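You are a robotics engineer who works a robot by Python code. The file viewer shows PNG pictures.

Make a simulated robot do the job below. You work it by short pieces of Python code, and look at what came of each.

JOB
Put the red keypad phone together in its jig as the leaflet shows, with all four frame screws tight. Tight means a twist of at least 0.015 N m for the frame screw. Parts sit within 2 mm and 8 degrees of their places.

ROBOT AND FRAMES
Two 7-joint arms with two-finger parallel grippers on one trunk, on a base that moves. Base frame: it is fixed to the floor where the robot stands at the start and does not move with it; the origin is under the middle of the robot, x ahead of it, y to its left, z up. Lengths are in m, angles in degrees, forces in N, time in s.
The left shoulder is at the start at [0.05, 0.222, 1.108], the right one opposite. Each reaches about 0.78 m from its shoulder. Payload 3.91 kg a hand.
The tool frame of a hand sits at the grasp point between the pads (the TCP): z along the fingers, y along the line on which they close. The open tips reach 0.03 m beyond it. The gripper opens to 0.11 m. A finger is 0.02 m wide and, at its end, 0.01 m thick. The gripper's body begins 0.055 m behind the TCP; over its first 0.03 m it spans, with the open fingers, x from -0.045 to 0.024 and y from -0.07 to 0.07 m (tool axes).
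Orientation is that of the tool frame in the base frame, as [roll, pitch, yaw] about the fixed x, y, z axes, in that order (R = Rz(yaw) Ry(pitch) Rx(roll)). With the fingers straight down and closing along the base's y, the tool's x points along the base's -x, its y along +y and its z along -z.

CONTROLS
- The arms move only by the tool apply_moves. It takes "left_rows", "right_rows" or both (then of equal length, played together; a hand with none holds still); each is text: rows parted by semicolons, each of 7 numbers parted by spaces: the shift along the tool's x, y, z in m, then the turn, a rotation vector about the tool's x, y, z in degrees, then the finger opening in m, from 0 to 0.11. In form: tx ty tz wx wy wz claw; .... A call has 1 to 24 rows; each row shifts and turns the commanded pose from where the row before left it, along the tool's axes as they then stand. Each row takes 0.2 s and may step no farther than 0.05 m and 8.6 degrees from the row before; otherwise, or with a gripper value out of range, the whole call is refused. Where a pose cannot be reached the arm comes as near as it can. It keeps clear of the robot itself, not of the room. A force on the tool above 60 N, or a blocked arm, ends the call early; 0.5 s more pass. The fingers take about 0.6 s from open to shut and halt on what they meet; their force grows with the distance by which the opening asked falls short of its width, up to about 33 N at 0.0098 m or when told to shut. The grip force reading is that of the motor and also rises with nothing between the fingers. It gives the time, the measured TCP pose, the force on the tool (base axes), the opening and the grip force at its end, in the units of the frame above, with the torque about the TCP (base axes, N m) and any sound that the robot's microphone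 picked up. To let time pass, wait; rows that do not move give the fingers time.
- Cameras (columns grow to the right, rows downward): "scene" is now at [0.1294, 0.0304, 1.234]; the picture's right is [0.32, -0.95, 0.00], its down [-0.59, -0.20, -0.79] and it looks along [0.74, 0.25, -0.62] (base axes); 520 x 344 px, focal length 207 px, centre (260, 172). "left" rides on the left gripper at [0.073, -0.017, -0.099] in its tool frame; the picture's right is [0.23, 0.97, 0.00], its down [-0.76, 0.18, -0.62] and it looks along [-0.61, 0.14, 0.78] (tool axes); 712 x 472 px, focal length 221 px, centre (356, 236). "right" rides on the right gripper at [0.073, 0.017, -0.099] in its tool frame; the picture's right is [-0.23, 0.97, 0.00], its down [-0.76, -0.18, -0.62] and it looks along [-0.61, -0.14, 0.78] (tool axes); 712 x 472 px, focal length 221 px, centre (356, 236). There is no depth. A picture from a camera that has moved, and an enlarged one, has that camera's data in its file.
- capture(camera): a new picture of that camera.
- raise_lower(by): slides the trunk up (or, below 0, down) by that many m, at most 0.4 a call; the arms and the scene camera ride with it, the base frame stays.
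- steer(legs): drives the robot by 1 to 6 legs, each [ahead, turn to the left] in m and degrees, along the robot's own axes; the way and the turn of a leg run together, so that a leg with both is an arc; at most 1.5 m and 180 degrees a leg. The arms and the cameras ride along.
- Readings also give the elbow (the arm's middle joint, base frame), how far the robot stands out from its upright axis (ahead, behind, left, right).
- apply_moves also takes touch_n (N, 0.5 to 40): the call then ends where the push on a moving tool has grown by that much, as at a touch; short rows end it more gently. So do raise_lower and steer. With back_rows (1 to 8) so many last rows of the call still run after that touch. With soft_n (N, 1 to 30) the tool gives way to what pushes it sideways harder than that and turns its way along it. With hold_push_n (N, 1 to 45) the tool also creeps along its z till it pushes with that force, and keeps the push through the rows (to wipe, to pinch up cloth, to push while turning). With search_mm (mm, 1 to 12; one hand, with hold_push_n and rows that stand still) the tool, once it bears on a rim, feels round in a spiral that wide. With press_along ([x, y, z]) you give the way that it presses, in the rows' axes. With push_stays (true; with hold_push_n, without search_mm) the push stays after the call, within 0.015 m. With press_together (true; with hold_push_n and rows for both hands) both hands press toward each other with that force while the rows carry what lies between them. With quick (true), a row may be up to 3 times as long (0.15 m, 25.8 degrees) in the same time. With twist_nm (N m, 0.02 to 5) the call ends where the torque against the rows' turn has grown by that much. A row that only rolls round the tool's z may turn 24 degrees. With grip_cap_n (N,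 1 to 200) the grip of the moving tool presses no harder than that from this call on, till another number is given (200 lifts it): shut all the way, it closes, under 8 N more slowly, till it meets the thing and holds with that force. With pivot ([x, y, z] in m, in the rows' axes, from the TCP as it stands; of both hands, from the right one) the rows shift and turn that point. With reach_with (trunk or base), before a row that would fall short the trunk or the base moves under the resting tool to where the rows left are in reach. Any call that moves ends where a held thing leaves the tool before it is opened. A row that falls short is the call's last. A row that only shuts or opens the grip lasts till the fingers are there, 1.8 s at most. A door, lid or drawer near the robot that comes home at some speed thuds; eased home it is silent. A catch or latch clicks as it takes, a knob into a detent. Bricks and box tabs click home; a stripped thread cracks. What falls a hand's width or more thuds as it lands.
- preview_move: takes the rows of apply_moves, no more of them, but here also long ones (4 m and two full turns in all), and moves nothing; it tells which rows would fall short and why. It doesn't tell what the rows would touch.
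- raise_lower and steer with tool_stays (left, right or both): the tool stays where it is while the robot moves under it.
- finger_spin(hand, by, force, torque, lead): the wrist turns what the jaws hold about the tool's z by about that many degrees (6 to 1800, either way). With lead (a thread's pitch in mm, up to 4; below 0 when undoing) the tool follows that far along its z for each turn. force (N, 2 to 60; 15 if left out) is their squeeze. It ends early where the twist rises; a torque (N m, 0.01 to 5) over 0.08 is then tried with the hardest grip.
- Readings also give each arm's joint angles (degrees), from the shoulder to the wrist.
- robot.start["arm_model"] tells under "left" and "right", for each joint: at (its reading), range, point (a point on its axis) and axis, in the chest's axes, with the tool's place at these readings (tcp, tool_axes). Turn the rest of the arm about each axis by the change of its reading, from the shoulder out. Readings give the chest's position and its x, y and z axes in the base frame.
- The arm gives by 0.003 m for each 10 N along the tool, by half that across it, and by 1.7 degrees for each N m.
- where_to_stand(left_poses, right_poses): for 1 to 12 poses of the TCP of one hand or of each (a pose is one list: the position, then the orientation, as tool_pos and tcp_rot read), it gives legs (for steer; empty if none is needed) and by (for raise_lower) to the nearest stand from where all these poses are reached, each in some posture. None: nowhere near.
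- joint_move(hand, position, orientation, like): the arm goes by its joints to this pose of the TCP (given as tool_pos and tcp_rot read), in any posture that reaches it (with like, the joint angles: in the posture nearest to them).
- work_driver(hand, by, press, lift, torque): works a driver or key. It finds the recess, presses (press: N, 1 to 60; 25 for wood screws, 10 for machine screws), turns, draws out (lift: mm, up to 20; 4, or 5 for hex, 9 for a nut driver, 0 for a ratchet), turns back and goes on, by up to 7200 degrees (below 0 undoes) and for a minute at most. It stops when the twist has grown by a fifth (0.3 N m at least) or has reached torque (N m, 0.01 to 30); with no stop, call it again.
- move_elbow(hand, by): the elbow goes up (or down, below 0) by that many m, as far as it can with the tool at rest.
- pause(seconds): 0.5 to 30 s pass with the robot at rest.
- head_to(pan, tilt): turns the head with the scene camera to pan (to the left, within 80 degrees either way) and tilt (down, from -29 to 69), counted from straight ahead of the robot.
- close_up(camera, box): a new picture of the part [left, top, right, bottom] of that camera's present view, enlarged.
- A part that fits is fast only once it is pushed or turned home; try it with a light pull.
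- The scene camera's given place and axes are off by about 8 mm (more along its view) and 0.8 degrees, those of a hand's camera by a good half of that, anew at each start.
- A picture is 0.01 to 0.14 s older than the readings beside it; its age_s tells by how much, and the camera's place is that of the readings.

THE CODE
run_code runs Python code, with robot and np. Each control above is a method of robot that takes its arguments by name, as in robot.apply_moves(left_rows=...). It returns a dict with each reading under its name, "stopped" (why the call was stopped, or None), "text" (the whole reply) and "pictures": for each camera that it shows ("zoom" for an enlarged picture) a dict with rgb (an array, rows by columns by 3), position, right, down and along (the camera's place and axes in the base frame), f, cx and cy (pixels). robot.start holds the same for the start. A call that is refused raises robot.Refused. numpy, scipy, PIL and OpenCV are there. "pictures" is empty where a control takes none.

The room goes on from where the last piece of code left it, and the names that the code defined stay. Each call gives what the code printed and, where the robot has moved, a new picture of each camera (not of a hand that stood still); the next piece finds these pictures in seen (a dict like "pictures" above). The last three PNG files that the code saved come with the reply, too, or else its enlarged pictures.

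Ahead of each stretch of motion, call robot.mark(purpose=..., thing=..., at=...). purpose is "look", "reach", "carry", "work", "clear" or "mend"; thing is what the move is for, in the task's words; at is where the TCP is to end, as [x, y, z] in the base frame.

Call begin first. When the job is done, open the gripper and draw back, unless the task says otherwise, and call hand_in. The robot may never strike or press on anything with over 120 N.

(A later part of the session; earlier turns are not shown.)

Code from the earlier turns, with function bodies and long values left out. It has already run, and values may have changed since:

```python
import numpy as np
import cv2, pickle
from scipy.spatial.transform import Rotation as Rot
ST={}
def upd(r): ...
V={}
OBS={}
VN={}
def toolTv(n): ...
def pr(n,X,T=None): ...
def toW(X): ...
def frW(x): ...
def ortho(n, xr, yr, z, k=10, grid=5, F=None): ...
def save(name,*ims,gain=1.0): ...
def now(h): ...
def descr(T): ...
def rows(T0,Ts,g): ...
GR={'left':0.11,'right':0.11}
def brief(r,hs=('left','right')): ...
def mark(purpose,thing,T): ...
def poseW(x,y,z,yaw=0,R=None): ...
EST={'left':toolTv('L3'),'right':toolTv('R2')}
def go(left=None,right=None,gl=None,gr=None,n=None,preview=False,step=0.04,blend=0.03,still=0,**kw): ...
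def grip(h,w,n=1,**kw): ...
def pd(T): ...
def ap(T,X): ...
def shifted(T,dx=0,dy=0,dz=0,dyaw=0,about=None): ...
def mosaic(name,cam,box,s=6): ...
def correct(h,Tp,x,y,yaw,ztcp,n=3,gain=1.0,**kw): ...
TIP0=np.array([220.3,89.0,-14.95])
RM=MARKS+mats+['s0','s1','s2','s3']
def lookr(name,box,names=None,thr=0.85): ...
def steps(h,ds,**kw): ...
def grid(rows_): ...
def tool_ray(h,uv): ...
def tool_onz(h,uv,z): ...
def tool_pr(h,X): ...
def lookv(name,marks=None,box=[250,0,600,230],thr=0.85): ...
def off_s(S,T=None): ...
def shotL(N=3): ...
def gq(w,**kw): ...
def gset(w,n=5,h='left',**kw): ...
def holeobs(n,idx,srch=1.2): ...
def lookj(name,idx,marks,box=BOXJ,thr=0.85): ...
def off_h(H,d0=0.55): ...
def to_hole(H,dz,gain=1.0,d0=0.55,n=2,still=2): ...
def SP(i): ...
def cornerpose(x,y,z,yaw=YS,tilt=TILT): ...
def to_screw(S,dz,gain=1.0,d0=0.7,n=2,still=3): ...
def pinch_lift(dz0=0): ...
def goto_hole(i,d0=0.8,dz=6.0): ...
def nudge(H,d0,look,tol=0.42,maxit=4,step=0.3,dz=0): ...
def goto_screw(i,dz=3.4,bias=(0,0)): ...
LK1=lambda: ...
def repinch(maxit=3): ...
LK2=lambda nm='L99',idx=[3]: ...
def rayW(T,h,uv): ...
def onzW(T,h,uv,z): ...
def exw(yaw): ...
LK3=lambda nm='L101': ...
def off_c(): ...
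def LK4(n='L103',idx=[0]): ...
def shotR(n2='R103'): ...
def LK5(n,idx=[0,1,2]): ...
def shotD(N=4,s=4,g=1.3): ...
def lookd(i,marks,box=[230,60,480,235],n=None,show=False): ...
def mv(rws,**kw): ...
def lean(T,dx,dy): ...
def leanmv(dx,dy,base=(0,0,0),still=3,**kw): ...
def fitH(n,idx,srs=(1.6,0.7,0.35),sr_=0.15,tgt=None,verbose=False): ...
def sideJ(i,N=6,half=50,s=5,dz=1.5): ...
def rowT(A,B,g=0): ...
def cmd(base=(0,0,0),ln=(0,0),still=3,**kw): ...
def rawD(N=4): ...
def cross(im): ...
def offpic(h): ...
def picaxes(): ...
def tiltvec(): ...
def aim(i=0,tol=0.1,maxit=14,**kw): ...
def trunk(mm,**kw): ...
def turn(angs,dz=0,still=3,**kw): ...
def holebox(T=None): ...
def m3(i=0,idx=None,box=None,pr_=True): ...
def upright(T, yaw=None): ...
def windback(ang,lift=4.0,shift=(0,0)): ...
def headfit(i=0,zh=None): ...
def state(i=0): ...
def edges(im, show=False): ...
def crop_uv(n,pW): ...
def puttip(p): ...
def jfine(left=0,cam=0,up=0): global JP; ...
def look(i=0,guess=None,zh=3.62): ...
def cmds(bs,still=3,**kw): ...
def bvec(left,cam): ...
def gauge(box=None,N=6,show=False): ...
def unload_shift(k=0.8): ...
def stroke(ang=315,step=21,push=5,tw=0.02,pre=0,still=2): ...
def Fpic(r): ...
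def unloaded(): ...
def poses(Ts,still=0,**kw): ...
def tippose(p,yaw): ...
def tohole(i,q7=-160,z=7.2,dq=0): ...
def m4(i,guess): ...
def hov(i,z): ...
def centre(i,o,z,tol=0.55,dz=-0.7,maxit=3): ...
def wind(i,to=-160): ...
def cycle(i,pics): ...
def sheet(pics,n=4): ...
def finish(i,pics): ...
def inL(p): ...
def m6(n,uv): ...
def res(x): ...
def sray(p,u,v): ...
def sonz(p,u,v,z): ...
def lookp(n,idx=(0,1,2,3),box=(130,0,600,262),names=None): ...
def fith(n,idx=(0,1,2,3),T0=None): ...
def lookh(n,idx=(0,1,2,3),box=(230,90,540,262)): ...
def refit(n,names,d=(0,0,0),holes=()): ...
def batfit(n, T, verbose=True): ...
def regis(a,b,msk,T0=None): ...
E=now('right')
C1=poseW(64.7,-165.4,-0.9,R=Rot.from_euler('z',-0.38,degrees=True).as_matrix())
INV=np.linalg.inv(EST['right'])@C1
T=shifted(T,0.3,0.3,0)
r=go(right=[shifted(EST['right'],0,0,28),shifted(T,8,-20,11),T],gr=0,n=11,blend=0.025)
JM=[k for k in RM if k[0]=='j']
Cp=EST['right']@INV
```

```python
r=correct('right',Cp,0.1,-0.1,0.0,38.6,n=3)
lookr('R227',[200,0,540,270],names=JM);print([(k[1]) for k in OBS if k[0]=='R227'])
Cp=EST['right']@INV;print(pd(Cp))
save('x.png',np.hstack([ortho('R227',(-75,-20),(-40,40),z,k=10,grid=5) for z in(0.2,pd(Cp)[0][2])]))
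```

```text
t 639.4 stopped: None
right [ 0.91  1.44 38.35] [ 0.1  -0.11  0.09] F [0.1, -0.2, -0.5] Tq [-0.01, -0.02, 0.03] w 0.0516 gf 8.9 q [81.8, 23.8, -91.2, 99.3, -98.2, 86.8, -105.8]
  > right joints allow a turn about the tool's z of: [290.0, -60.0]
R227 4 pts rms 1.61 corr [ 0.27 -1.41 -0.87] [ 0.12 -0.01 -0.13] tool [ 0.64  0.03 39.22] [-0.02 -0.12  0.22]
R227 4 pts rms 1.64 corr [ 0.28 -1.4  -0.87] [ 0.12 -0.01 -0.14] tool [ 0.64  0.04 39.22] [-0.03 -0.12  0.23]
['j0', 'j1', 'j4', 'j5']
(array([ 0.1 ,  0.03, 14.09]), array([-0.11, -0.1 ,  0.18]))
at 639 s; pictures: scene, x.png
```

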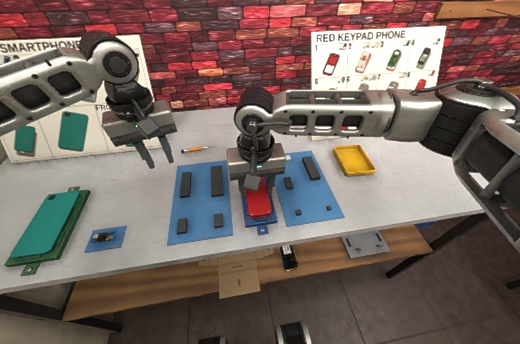

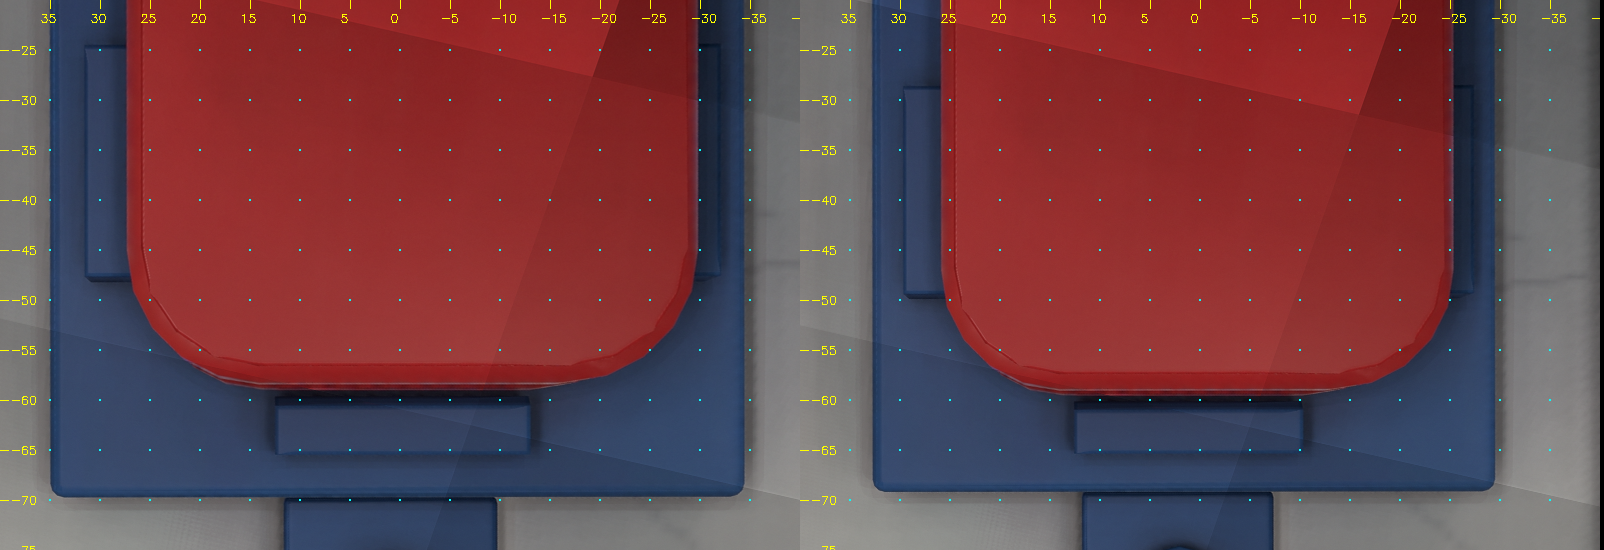

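```python
r=steps('right',[(0,0,-2),(0,0,-2),(0,0,-2),(0,0,-1.5),(0,0,-1.5)],touch_n=3)
lookr('R228',[200,0,540,270],names=JM);print([(k[1]) for k in OBS if k[0]=='R228'])
Cp=EST['right']@INV;print(pd(Cp))
save('x.png',np.hstack([ortho('R228',(-75,65),(-40,40),z,k=7,grid=10) for z in(0.2,pd(Cp)[0][2])]))
z=robot.close_up(camera='scene',box=[232,172,288,236])['pictures']['zoom'];save('y.png',cv2.resize(z['rgb'],None,fx=2.5,fy=2.5,interpolation=cv2.INTER_CUBIC))
```

```text
t 641.0 stopped: stopped in row 5 (right hand): the force on the tool changed by as much as was asked; the commanded pose now lies on the row's line, as far along as the tool got
right [ 2.13  0.64 31.98] [ 0.06 -0.05  0.11] F [0.3, -1.2, 0.0] Tq [-0.01, -0.02, 0.0] w 0.0516 gf 8.8 q [81.2, 23.7, -91.6, 98.9, -98.9, 86.2, -106.0]
  > right joints allow a turn about the tool's z of: [290.0, -60.0]
  > stopped in row 5 (right hand): the force on the tool changed by as much as was asked; the commanded pose now lies on the row's line, as far along as the tool got
R228 4 pts rms 1.30 corr [ 1.   -0.43 -0.59] [ 0.08  0.01 -0.1 ] tool [ 1.13  0.21 32.58] [-0.02 -0.04  0.22]
R228 5 pts rms 1.59 corr [ 1.04 -0.53 -0.54] [ 0.05 -0.   -0.05] tool [ 1.09  0.1  32.52] [ 0.01 -0.05  0.17]
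['j0', 'j1', 'j4', 'j5', 'j7']
(array([0.53, 0.11, 7.39]), array([-0.07, -0.04,  0.11]))
at 641 s; pictures: scene, right, x.png, y.png
```

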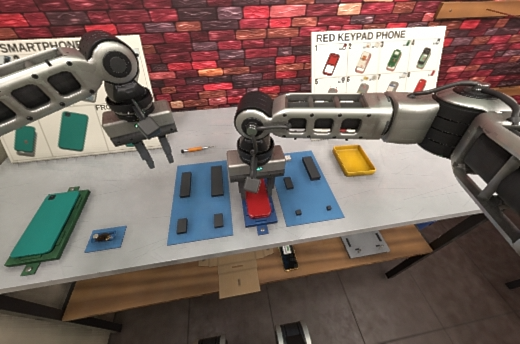

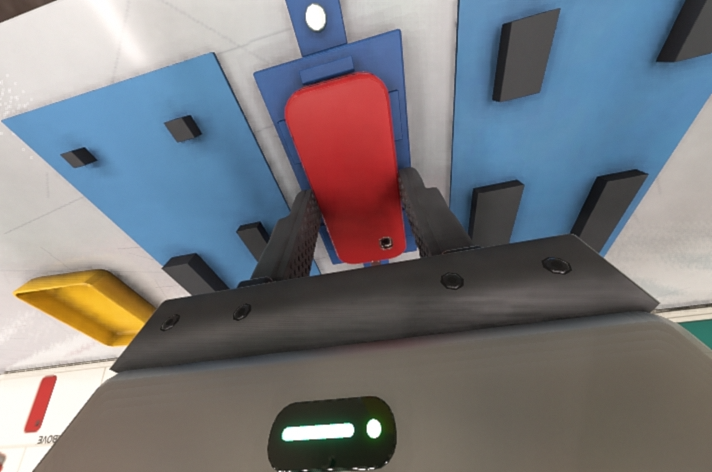

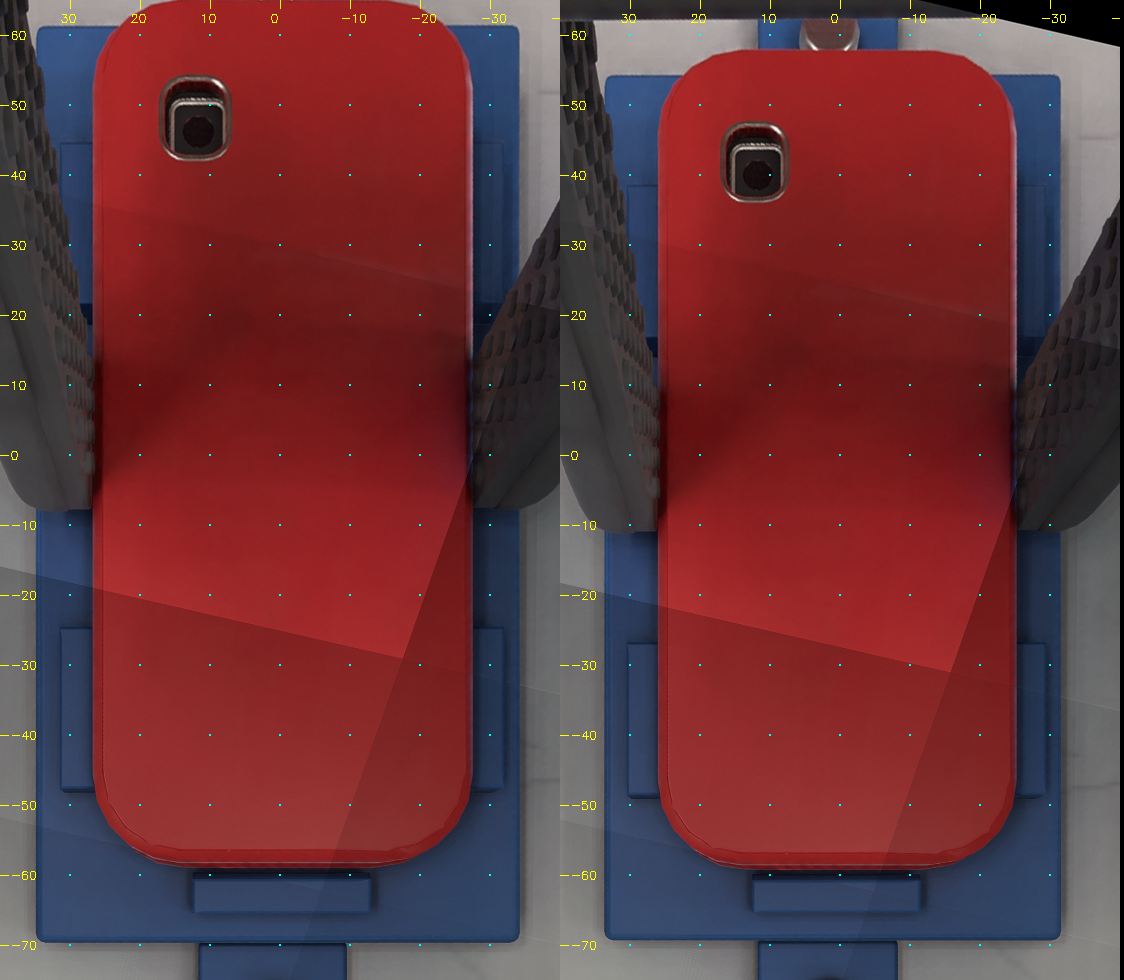

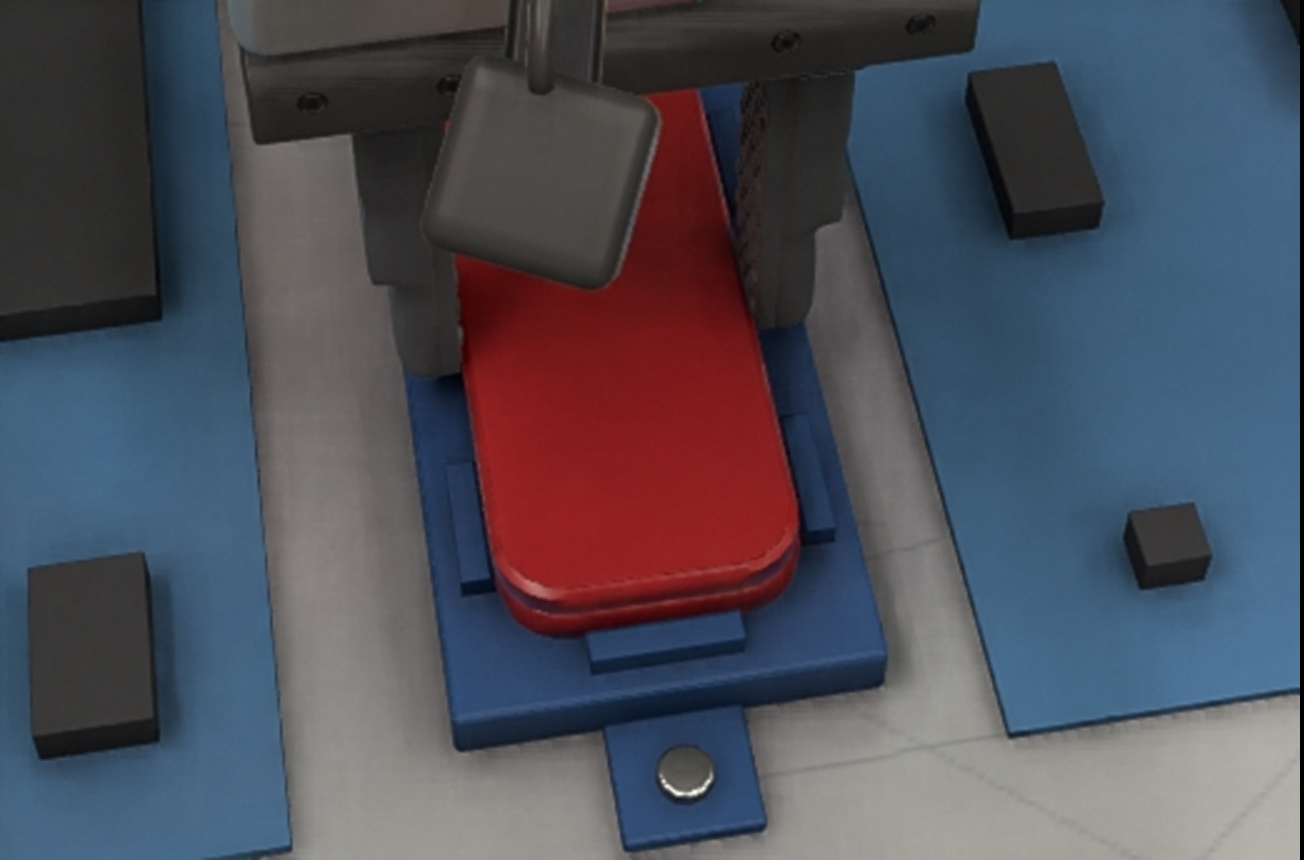

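```python
mark('work','red back cover (press home)',shifted(EST['right'],-1,0,4))
r=grip('right',0.060,n=1)
A=EST['right'];Ts=[shifted(A,0,0,5),shifted(A,-0.5,0,9.5),shifted(A,-1,0,10),shifted(A,-1,0,8.5)]
r=upd(robot.apply_moves(right_rows=rows(A,Ts,[0.060,0.060,0.04,0.018])));EST['right']=Ts[-1];GR['right']=0.018;brief(r,['right'])
r=steps('right',[(0,0,-3)]*5,touch_n=18)
```

```text
t 641.5 stopped: None
right [ 2.11  0.54 31.99] [ 0.06 -0.05  0.11] F [-0.1, -0.3, 0.1] Tq [0.01, -0.01, 0.01] w 0.0604 gf 0.0 q [81.2, 23.7, -91.6, 98.9, -98.9, 86.2, -106.0]
  > right joints allow a turn about the tool's z of: [290.0, -60.0]
  > heard: snap
t 644.1 stopped: None
right [ 0.38 -0.43 39.96] [-0.1   0.01  0.05] F [-0.2, -1.2, -0.8] Tq [-0.04, 0.0, 0.03] w 0.0333 gf 0.3 q [81.9, 23.8, -91.1, 99.3, -98.0, 87.0, -105.8]
  > right joints allow a turn about the tool's z of: [290.0, -60.0]
t 645.9 stopped: stopped in row 5 (right hand): the force on the tool changed by as much as was asked; the commanded pose now lies on the row's line, as far along as the tool got
right [ 1.1   1.69 37.43] [ 0.11 -0.17  0.12] F [-0.3, -0.1, 1.3] Tq [-0.02, 0.01, -0.01] w 0.0186 gf 0.1 q [81.6, 23.7, -91.3, 99.1, -98.5, 86.6, -105.9]
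  > right joints allow a turn about the tool's z of: [290.0, -60.0]
  > stopped in row 5 (right hand): the force on the tool changed by as much as was asked; the commanded pose now lies on the row's line, as far along as the tool got
at 646 s; pictures: scene, right
```

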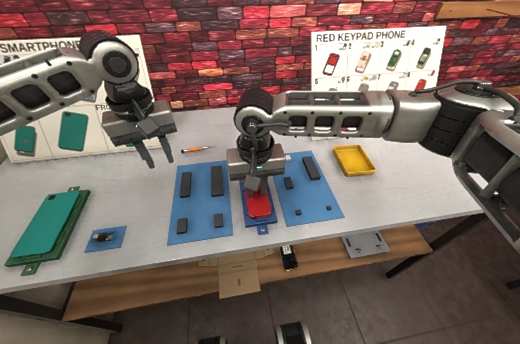

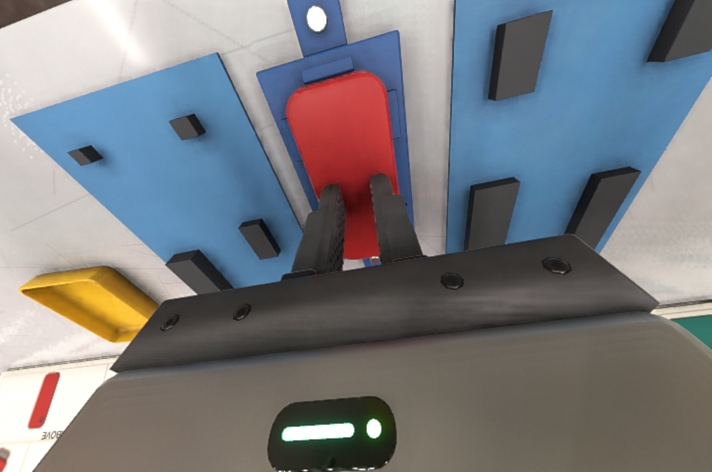

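```python
lookr('R229',[200,0,540,270],names=JM);print([(k[1]) for k in OBS if k[0]=='R229'])
print('tips',np.round(toW(ap(EST['right'],[0,0,30])),2))
save('x.png',np.hstack([ortho('R229',(-75,65),(-40,40),z,k=7,grid=10) for z in(0.2,7.2)]))
z=robot.close_up(camera='scene',box=[236,190,284,236])['pictures']['zoom'];save('y.png',cv2.resize(z['rgb'],None,fx=2.5,fy=2.5,interpolation=cv2.INTER_CUBIC))
```

```text
R229 4 pts rms 1.32 corr [ 0.13 -1.4   0.32] [ 0.08 -0.01 -0.05] tool [ 0.98  0.29 37.11] [ 0.03 -0.18  0.18]
R229 4 pts rms 1.27 corr [ 0.13 -1.39  0.29] [ 0.08 -0.01 -0.05] tool [ 0.98  0.3  37.13] [ 0.03 -0.18  0.18]
['j0', 'j1', 'j4', 'j5']
tips [1.07 0.31 7.13]
at 646 s; pictures: x.png, y.png
```

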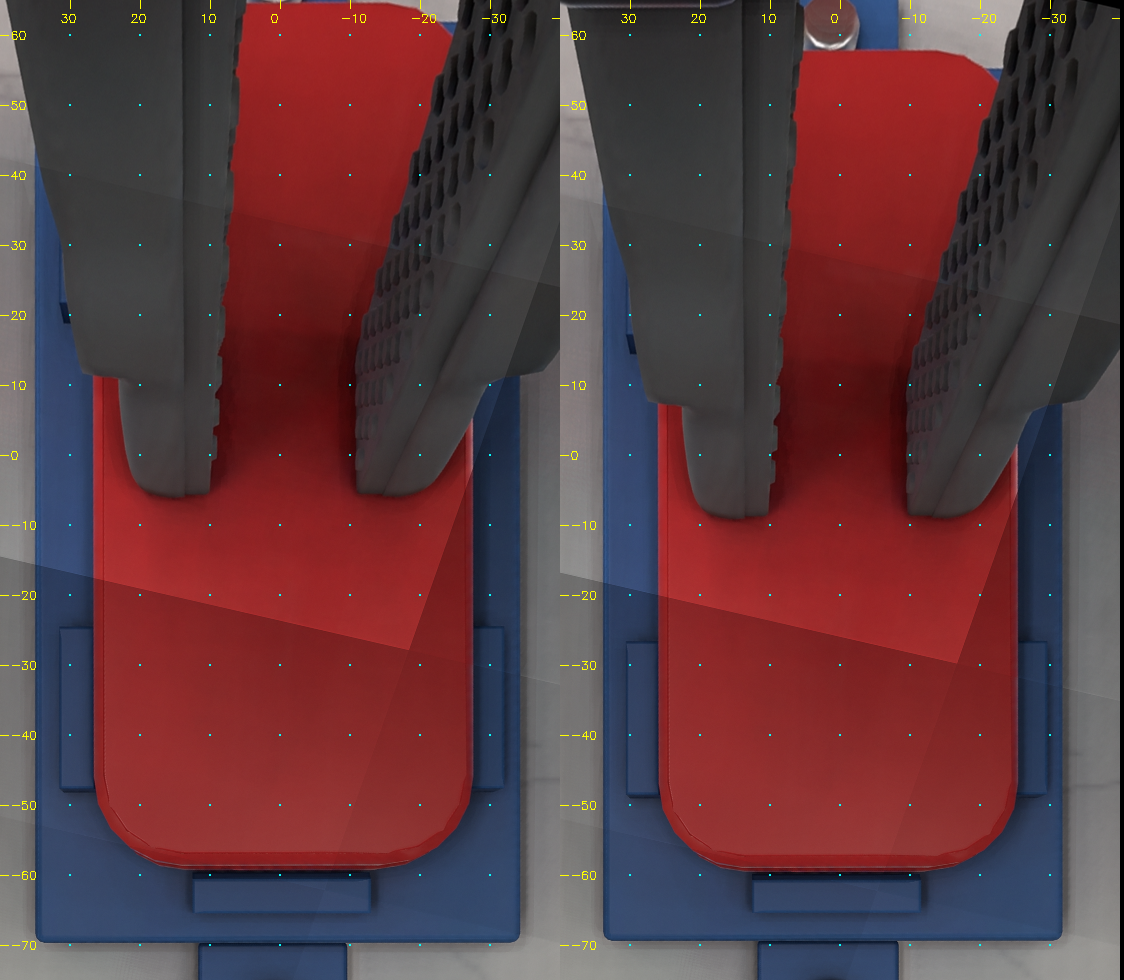

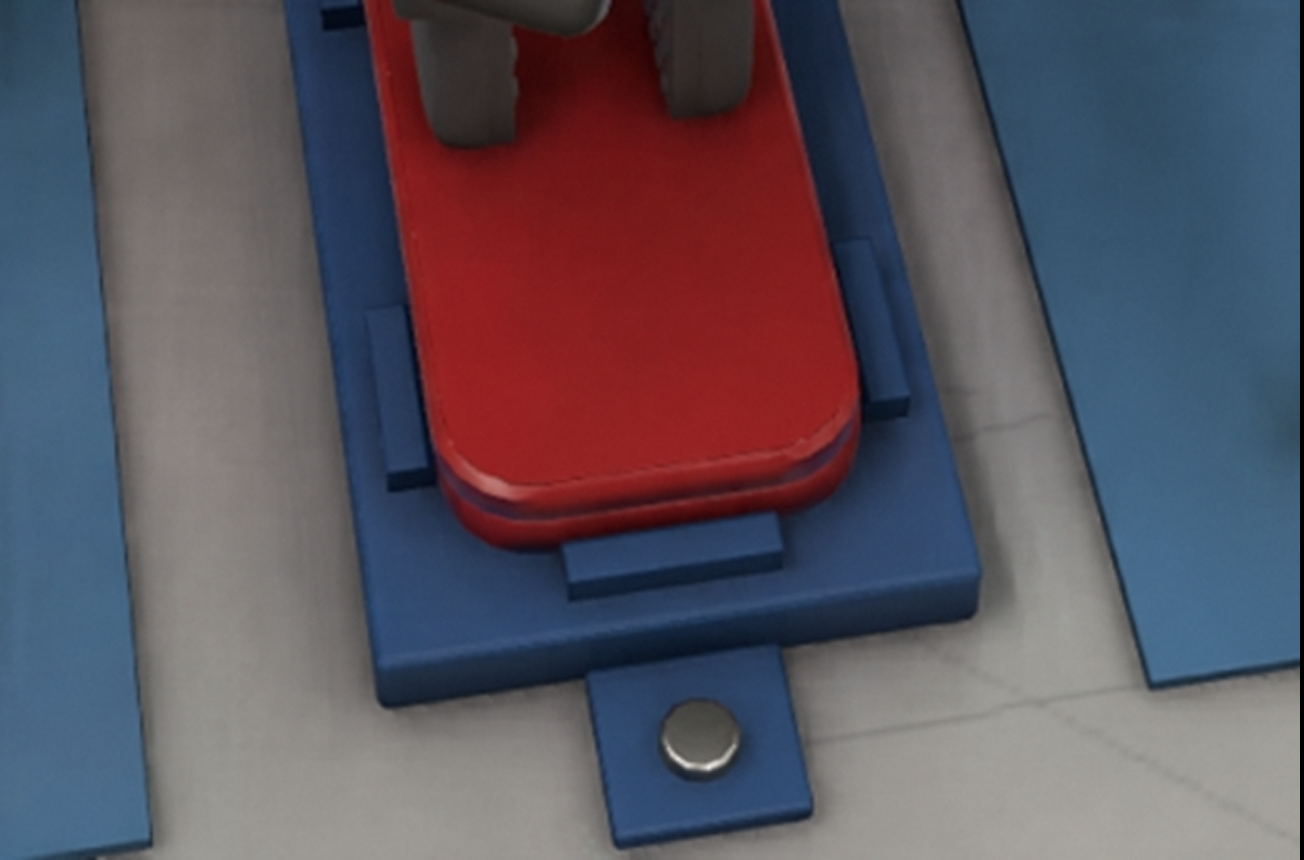

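```python
T=poseW(20,-165,105,5);mark('clear','red keypad phone',T)
r=go(right=[shifted(EST['right'],0,-5,30),T],gr=0.06,blend=0.03)
mosaic('R230','right',[430,0,712,220]);VN['R230']=np.zeros(6)
uv=pr('R230',frW([0,0,0]));print(uv)
save('x.png',(255*(V['R230']['rgb']/255.)**(1/1.3)).astype(np.uint8))
z=robot.close_up(camera='scene',box=[150,125,390,260])['pictures']['zoom'];save('y.png',cv2.resize(z['rgb'],None,fx=2.5,fy=2.5,interpolation=cv2.INTER_CUBIC))
```

```text
t 647.8 stopped: None
right [  20.46 -164.68  103.37] [-0.17  0.1   4.96] F [0.4, -0.8, 0.6] Tq [0.01, 0.0, 0.01] w 0.0599 gf 0.1 q [87.3, 50.0, -85.6, 104.4, -91.2, 92.9, -132.2]
  > right joints allow a turn about the tool's z of: [300.0, -40.0]
[813.9385 587.2029]
at 648 s; pictures: scene, right, x.png, y.png
```

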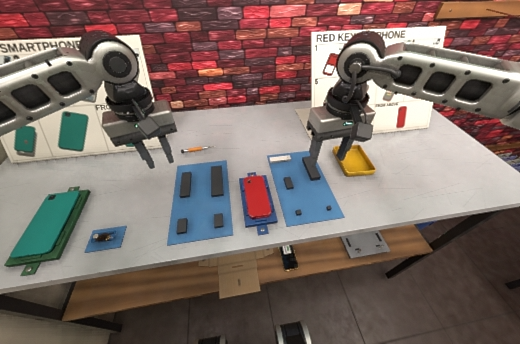

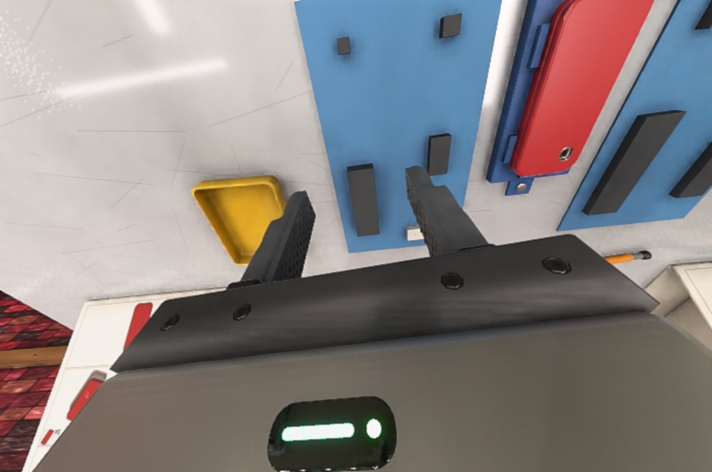

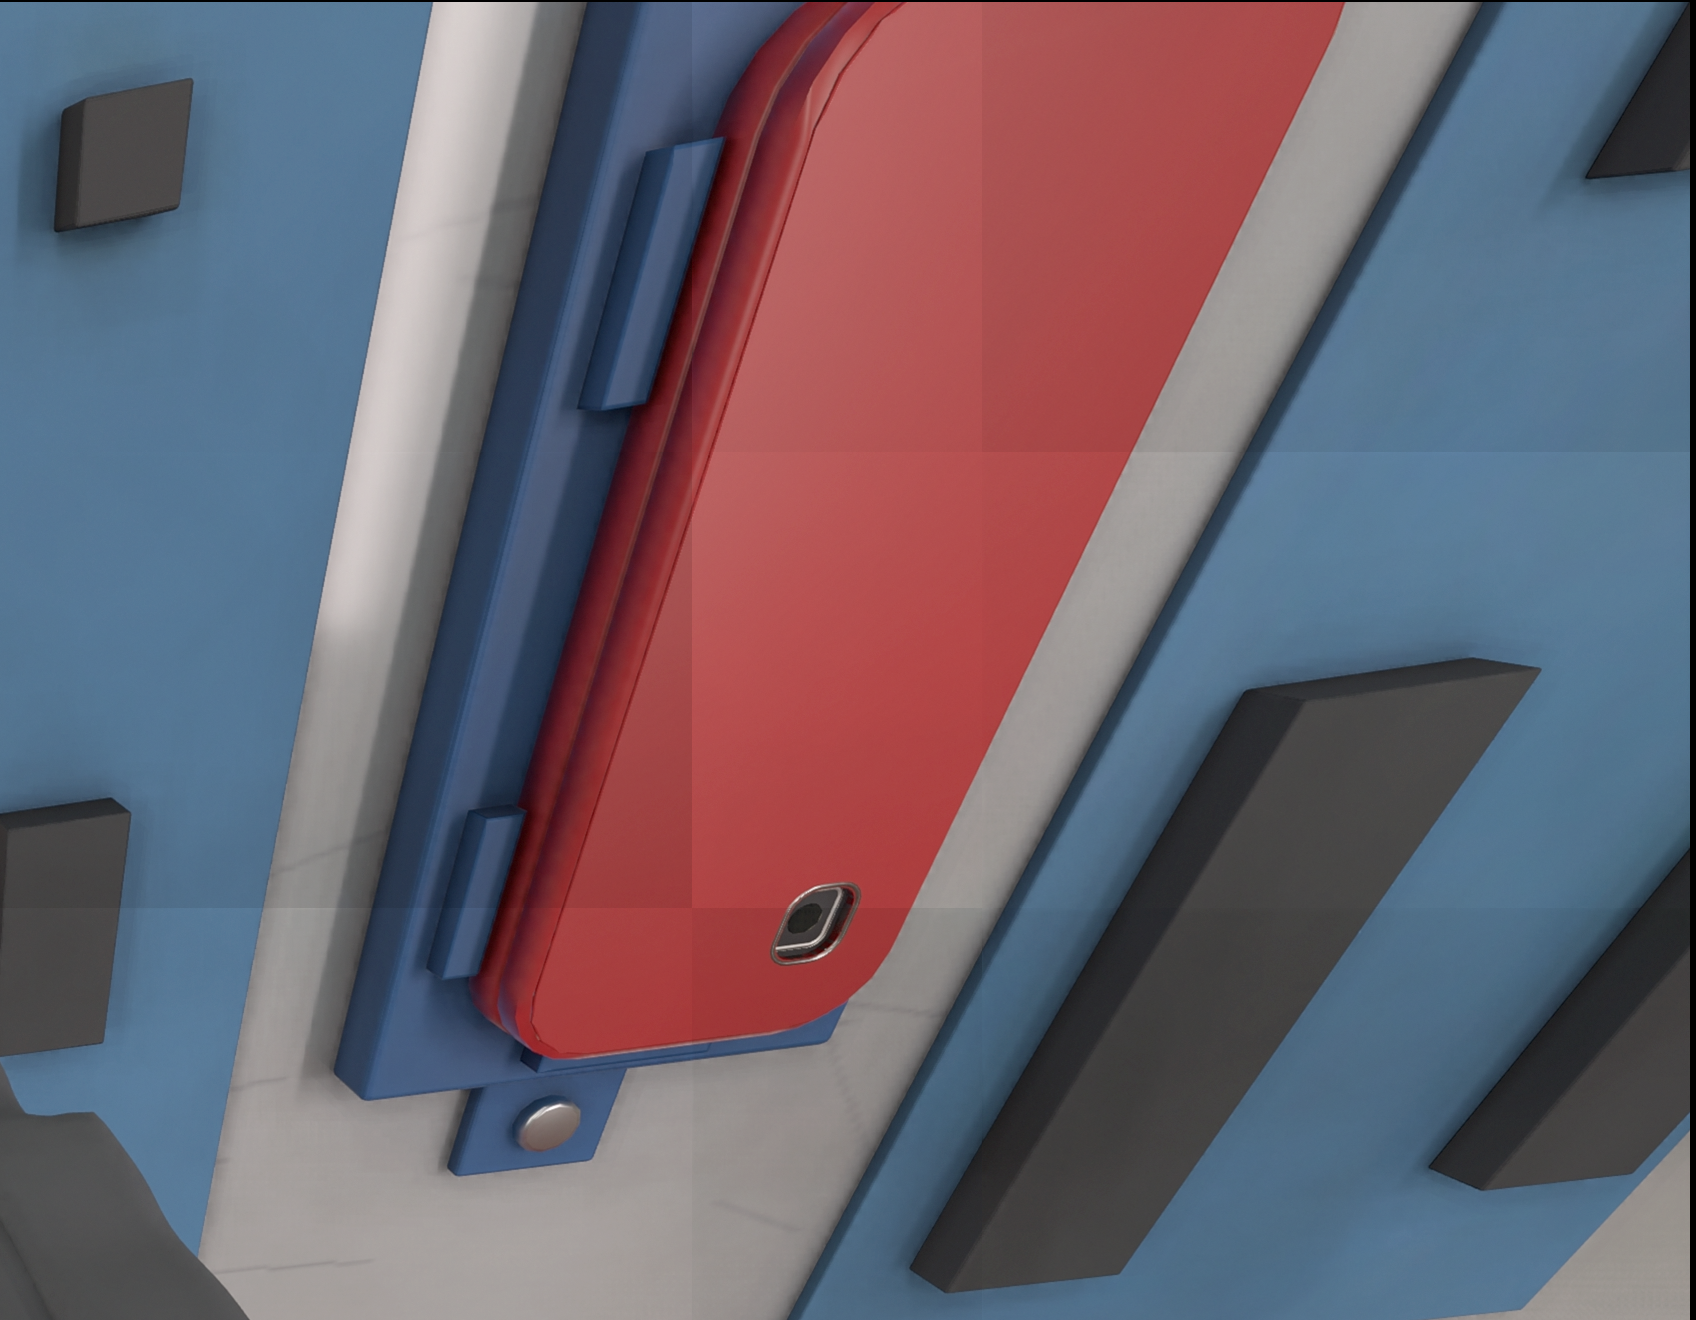

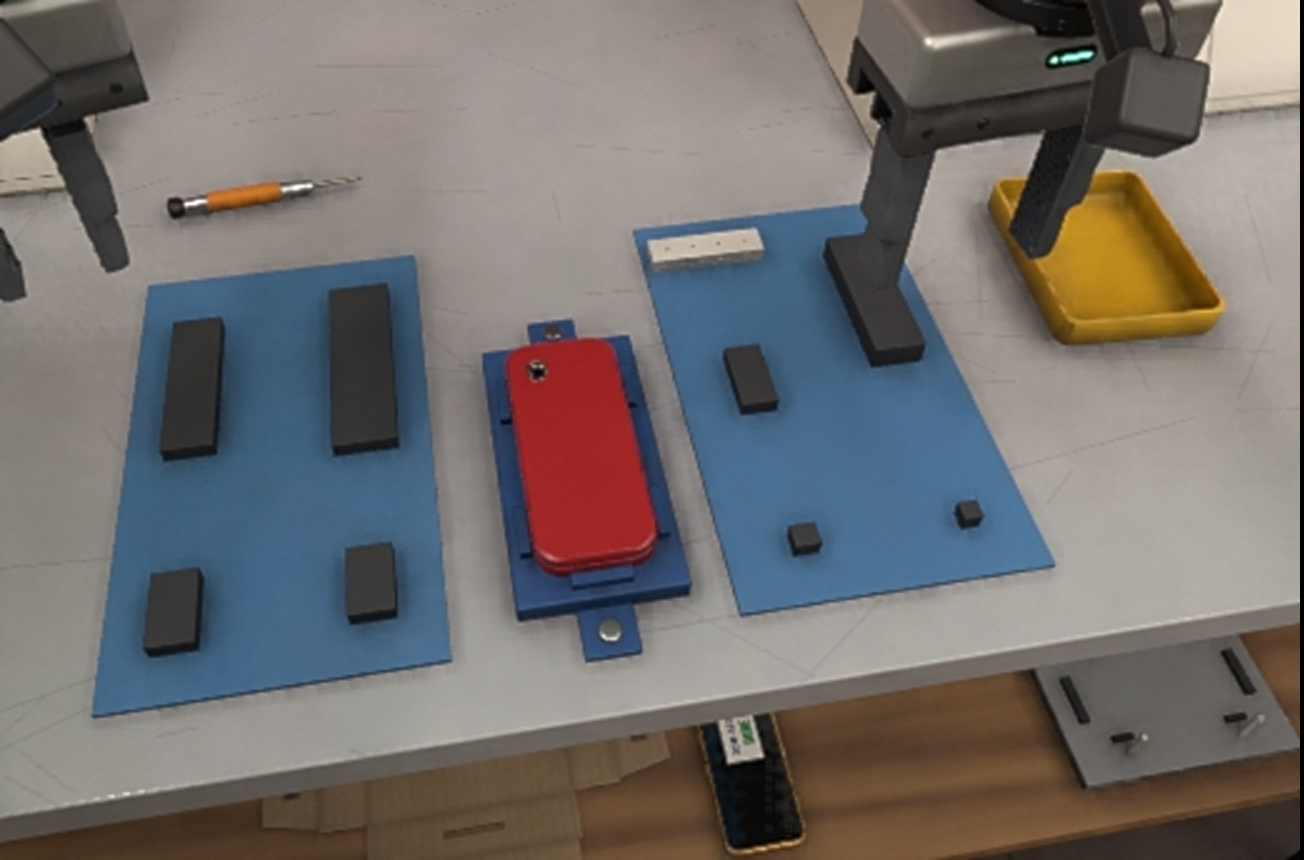

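```python
a=sonz(z,362/2.5,178/2.5,-15);b=sonz(z,176/2.5,207/2.5,-14);c=sonz(z,537/2.5,371/2.5,7.2)
off=np.array([41.3,12])-c[:2];print('tip',a[:2]+off,'was',TIP0[:2],'dir',np.degrees(np.arctan2(*(b-a)[1::-1])),'was',np.degrees(np.arctan2(.996,-.092)))
print(ST['left_grip_width'],ST['right_grip_width'])
```

```text
tip [214.0565  88.9437] was [220.3  89. ] dir 94.96100167945582 was 95.2774060829072
0.0298 0.0599
at 648 s; pictures: none, as the robot has not moved
```

Request:
hand_in()

```text
Handed in.
```

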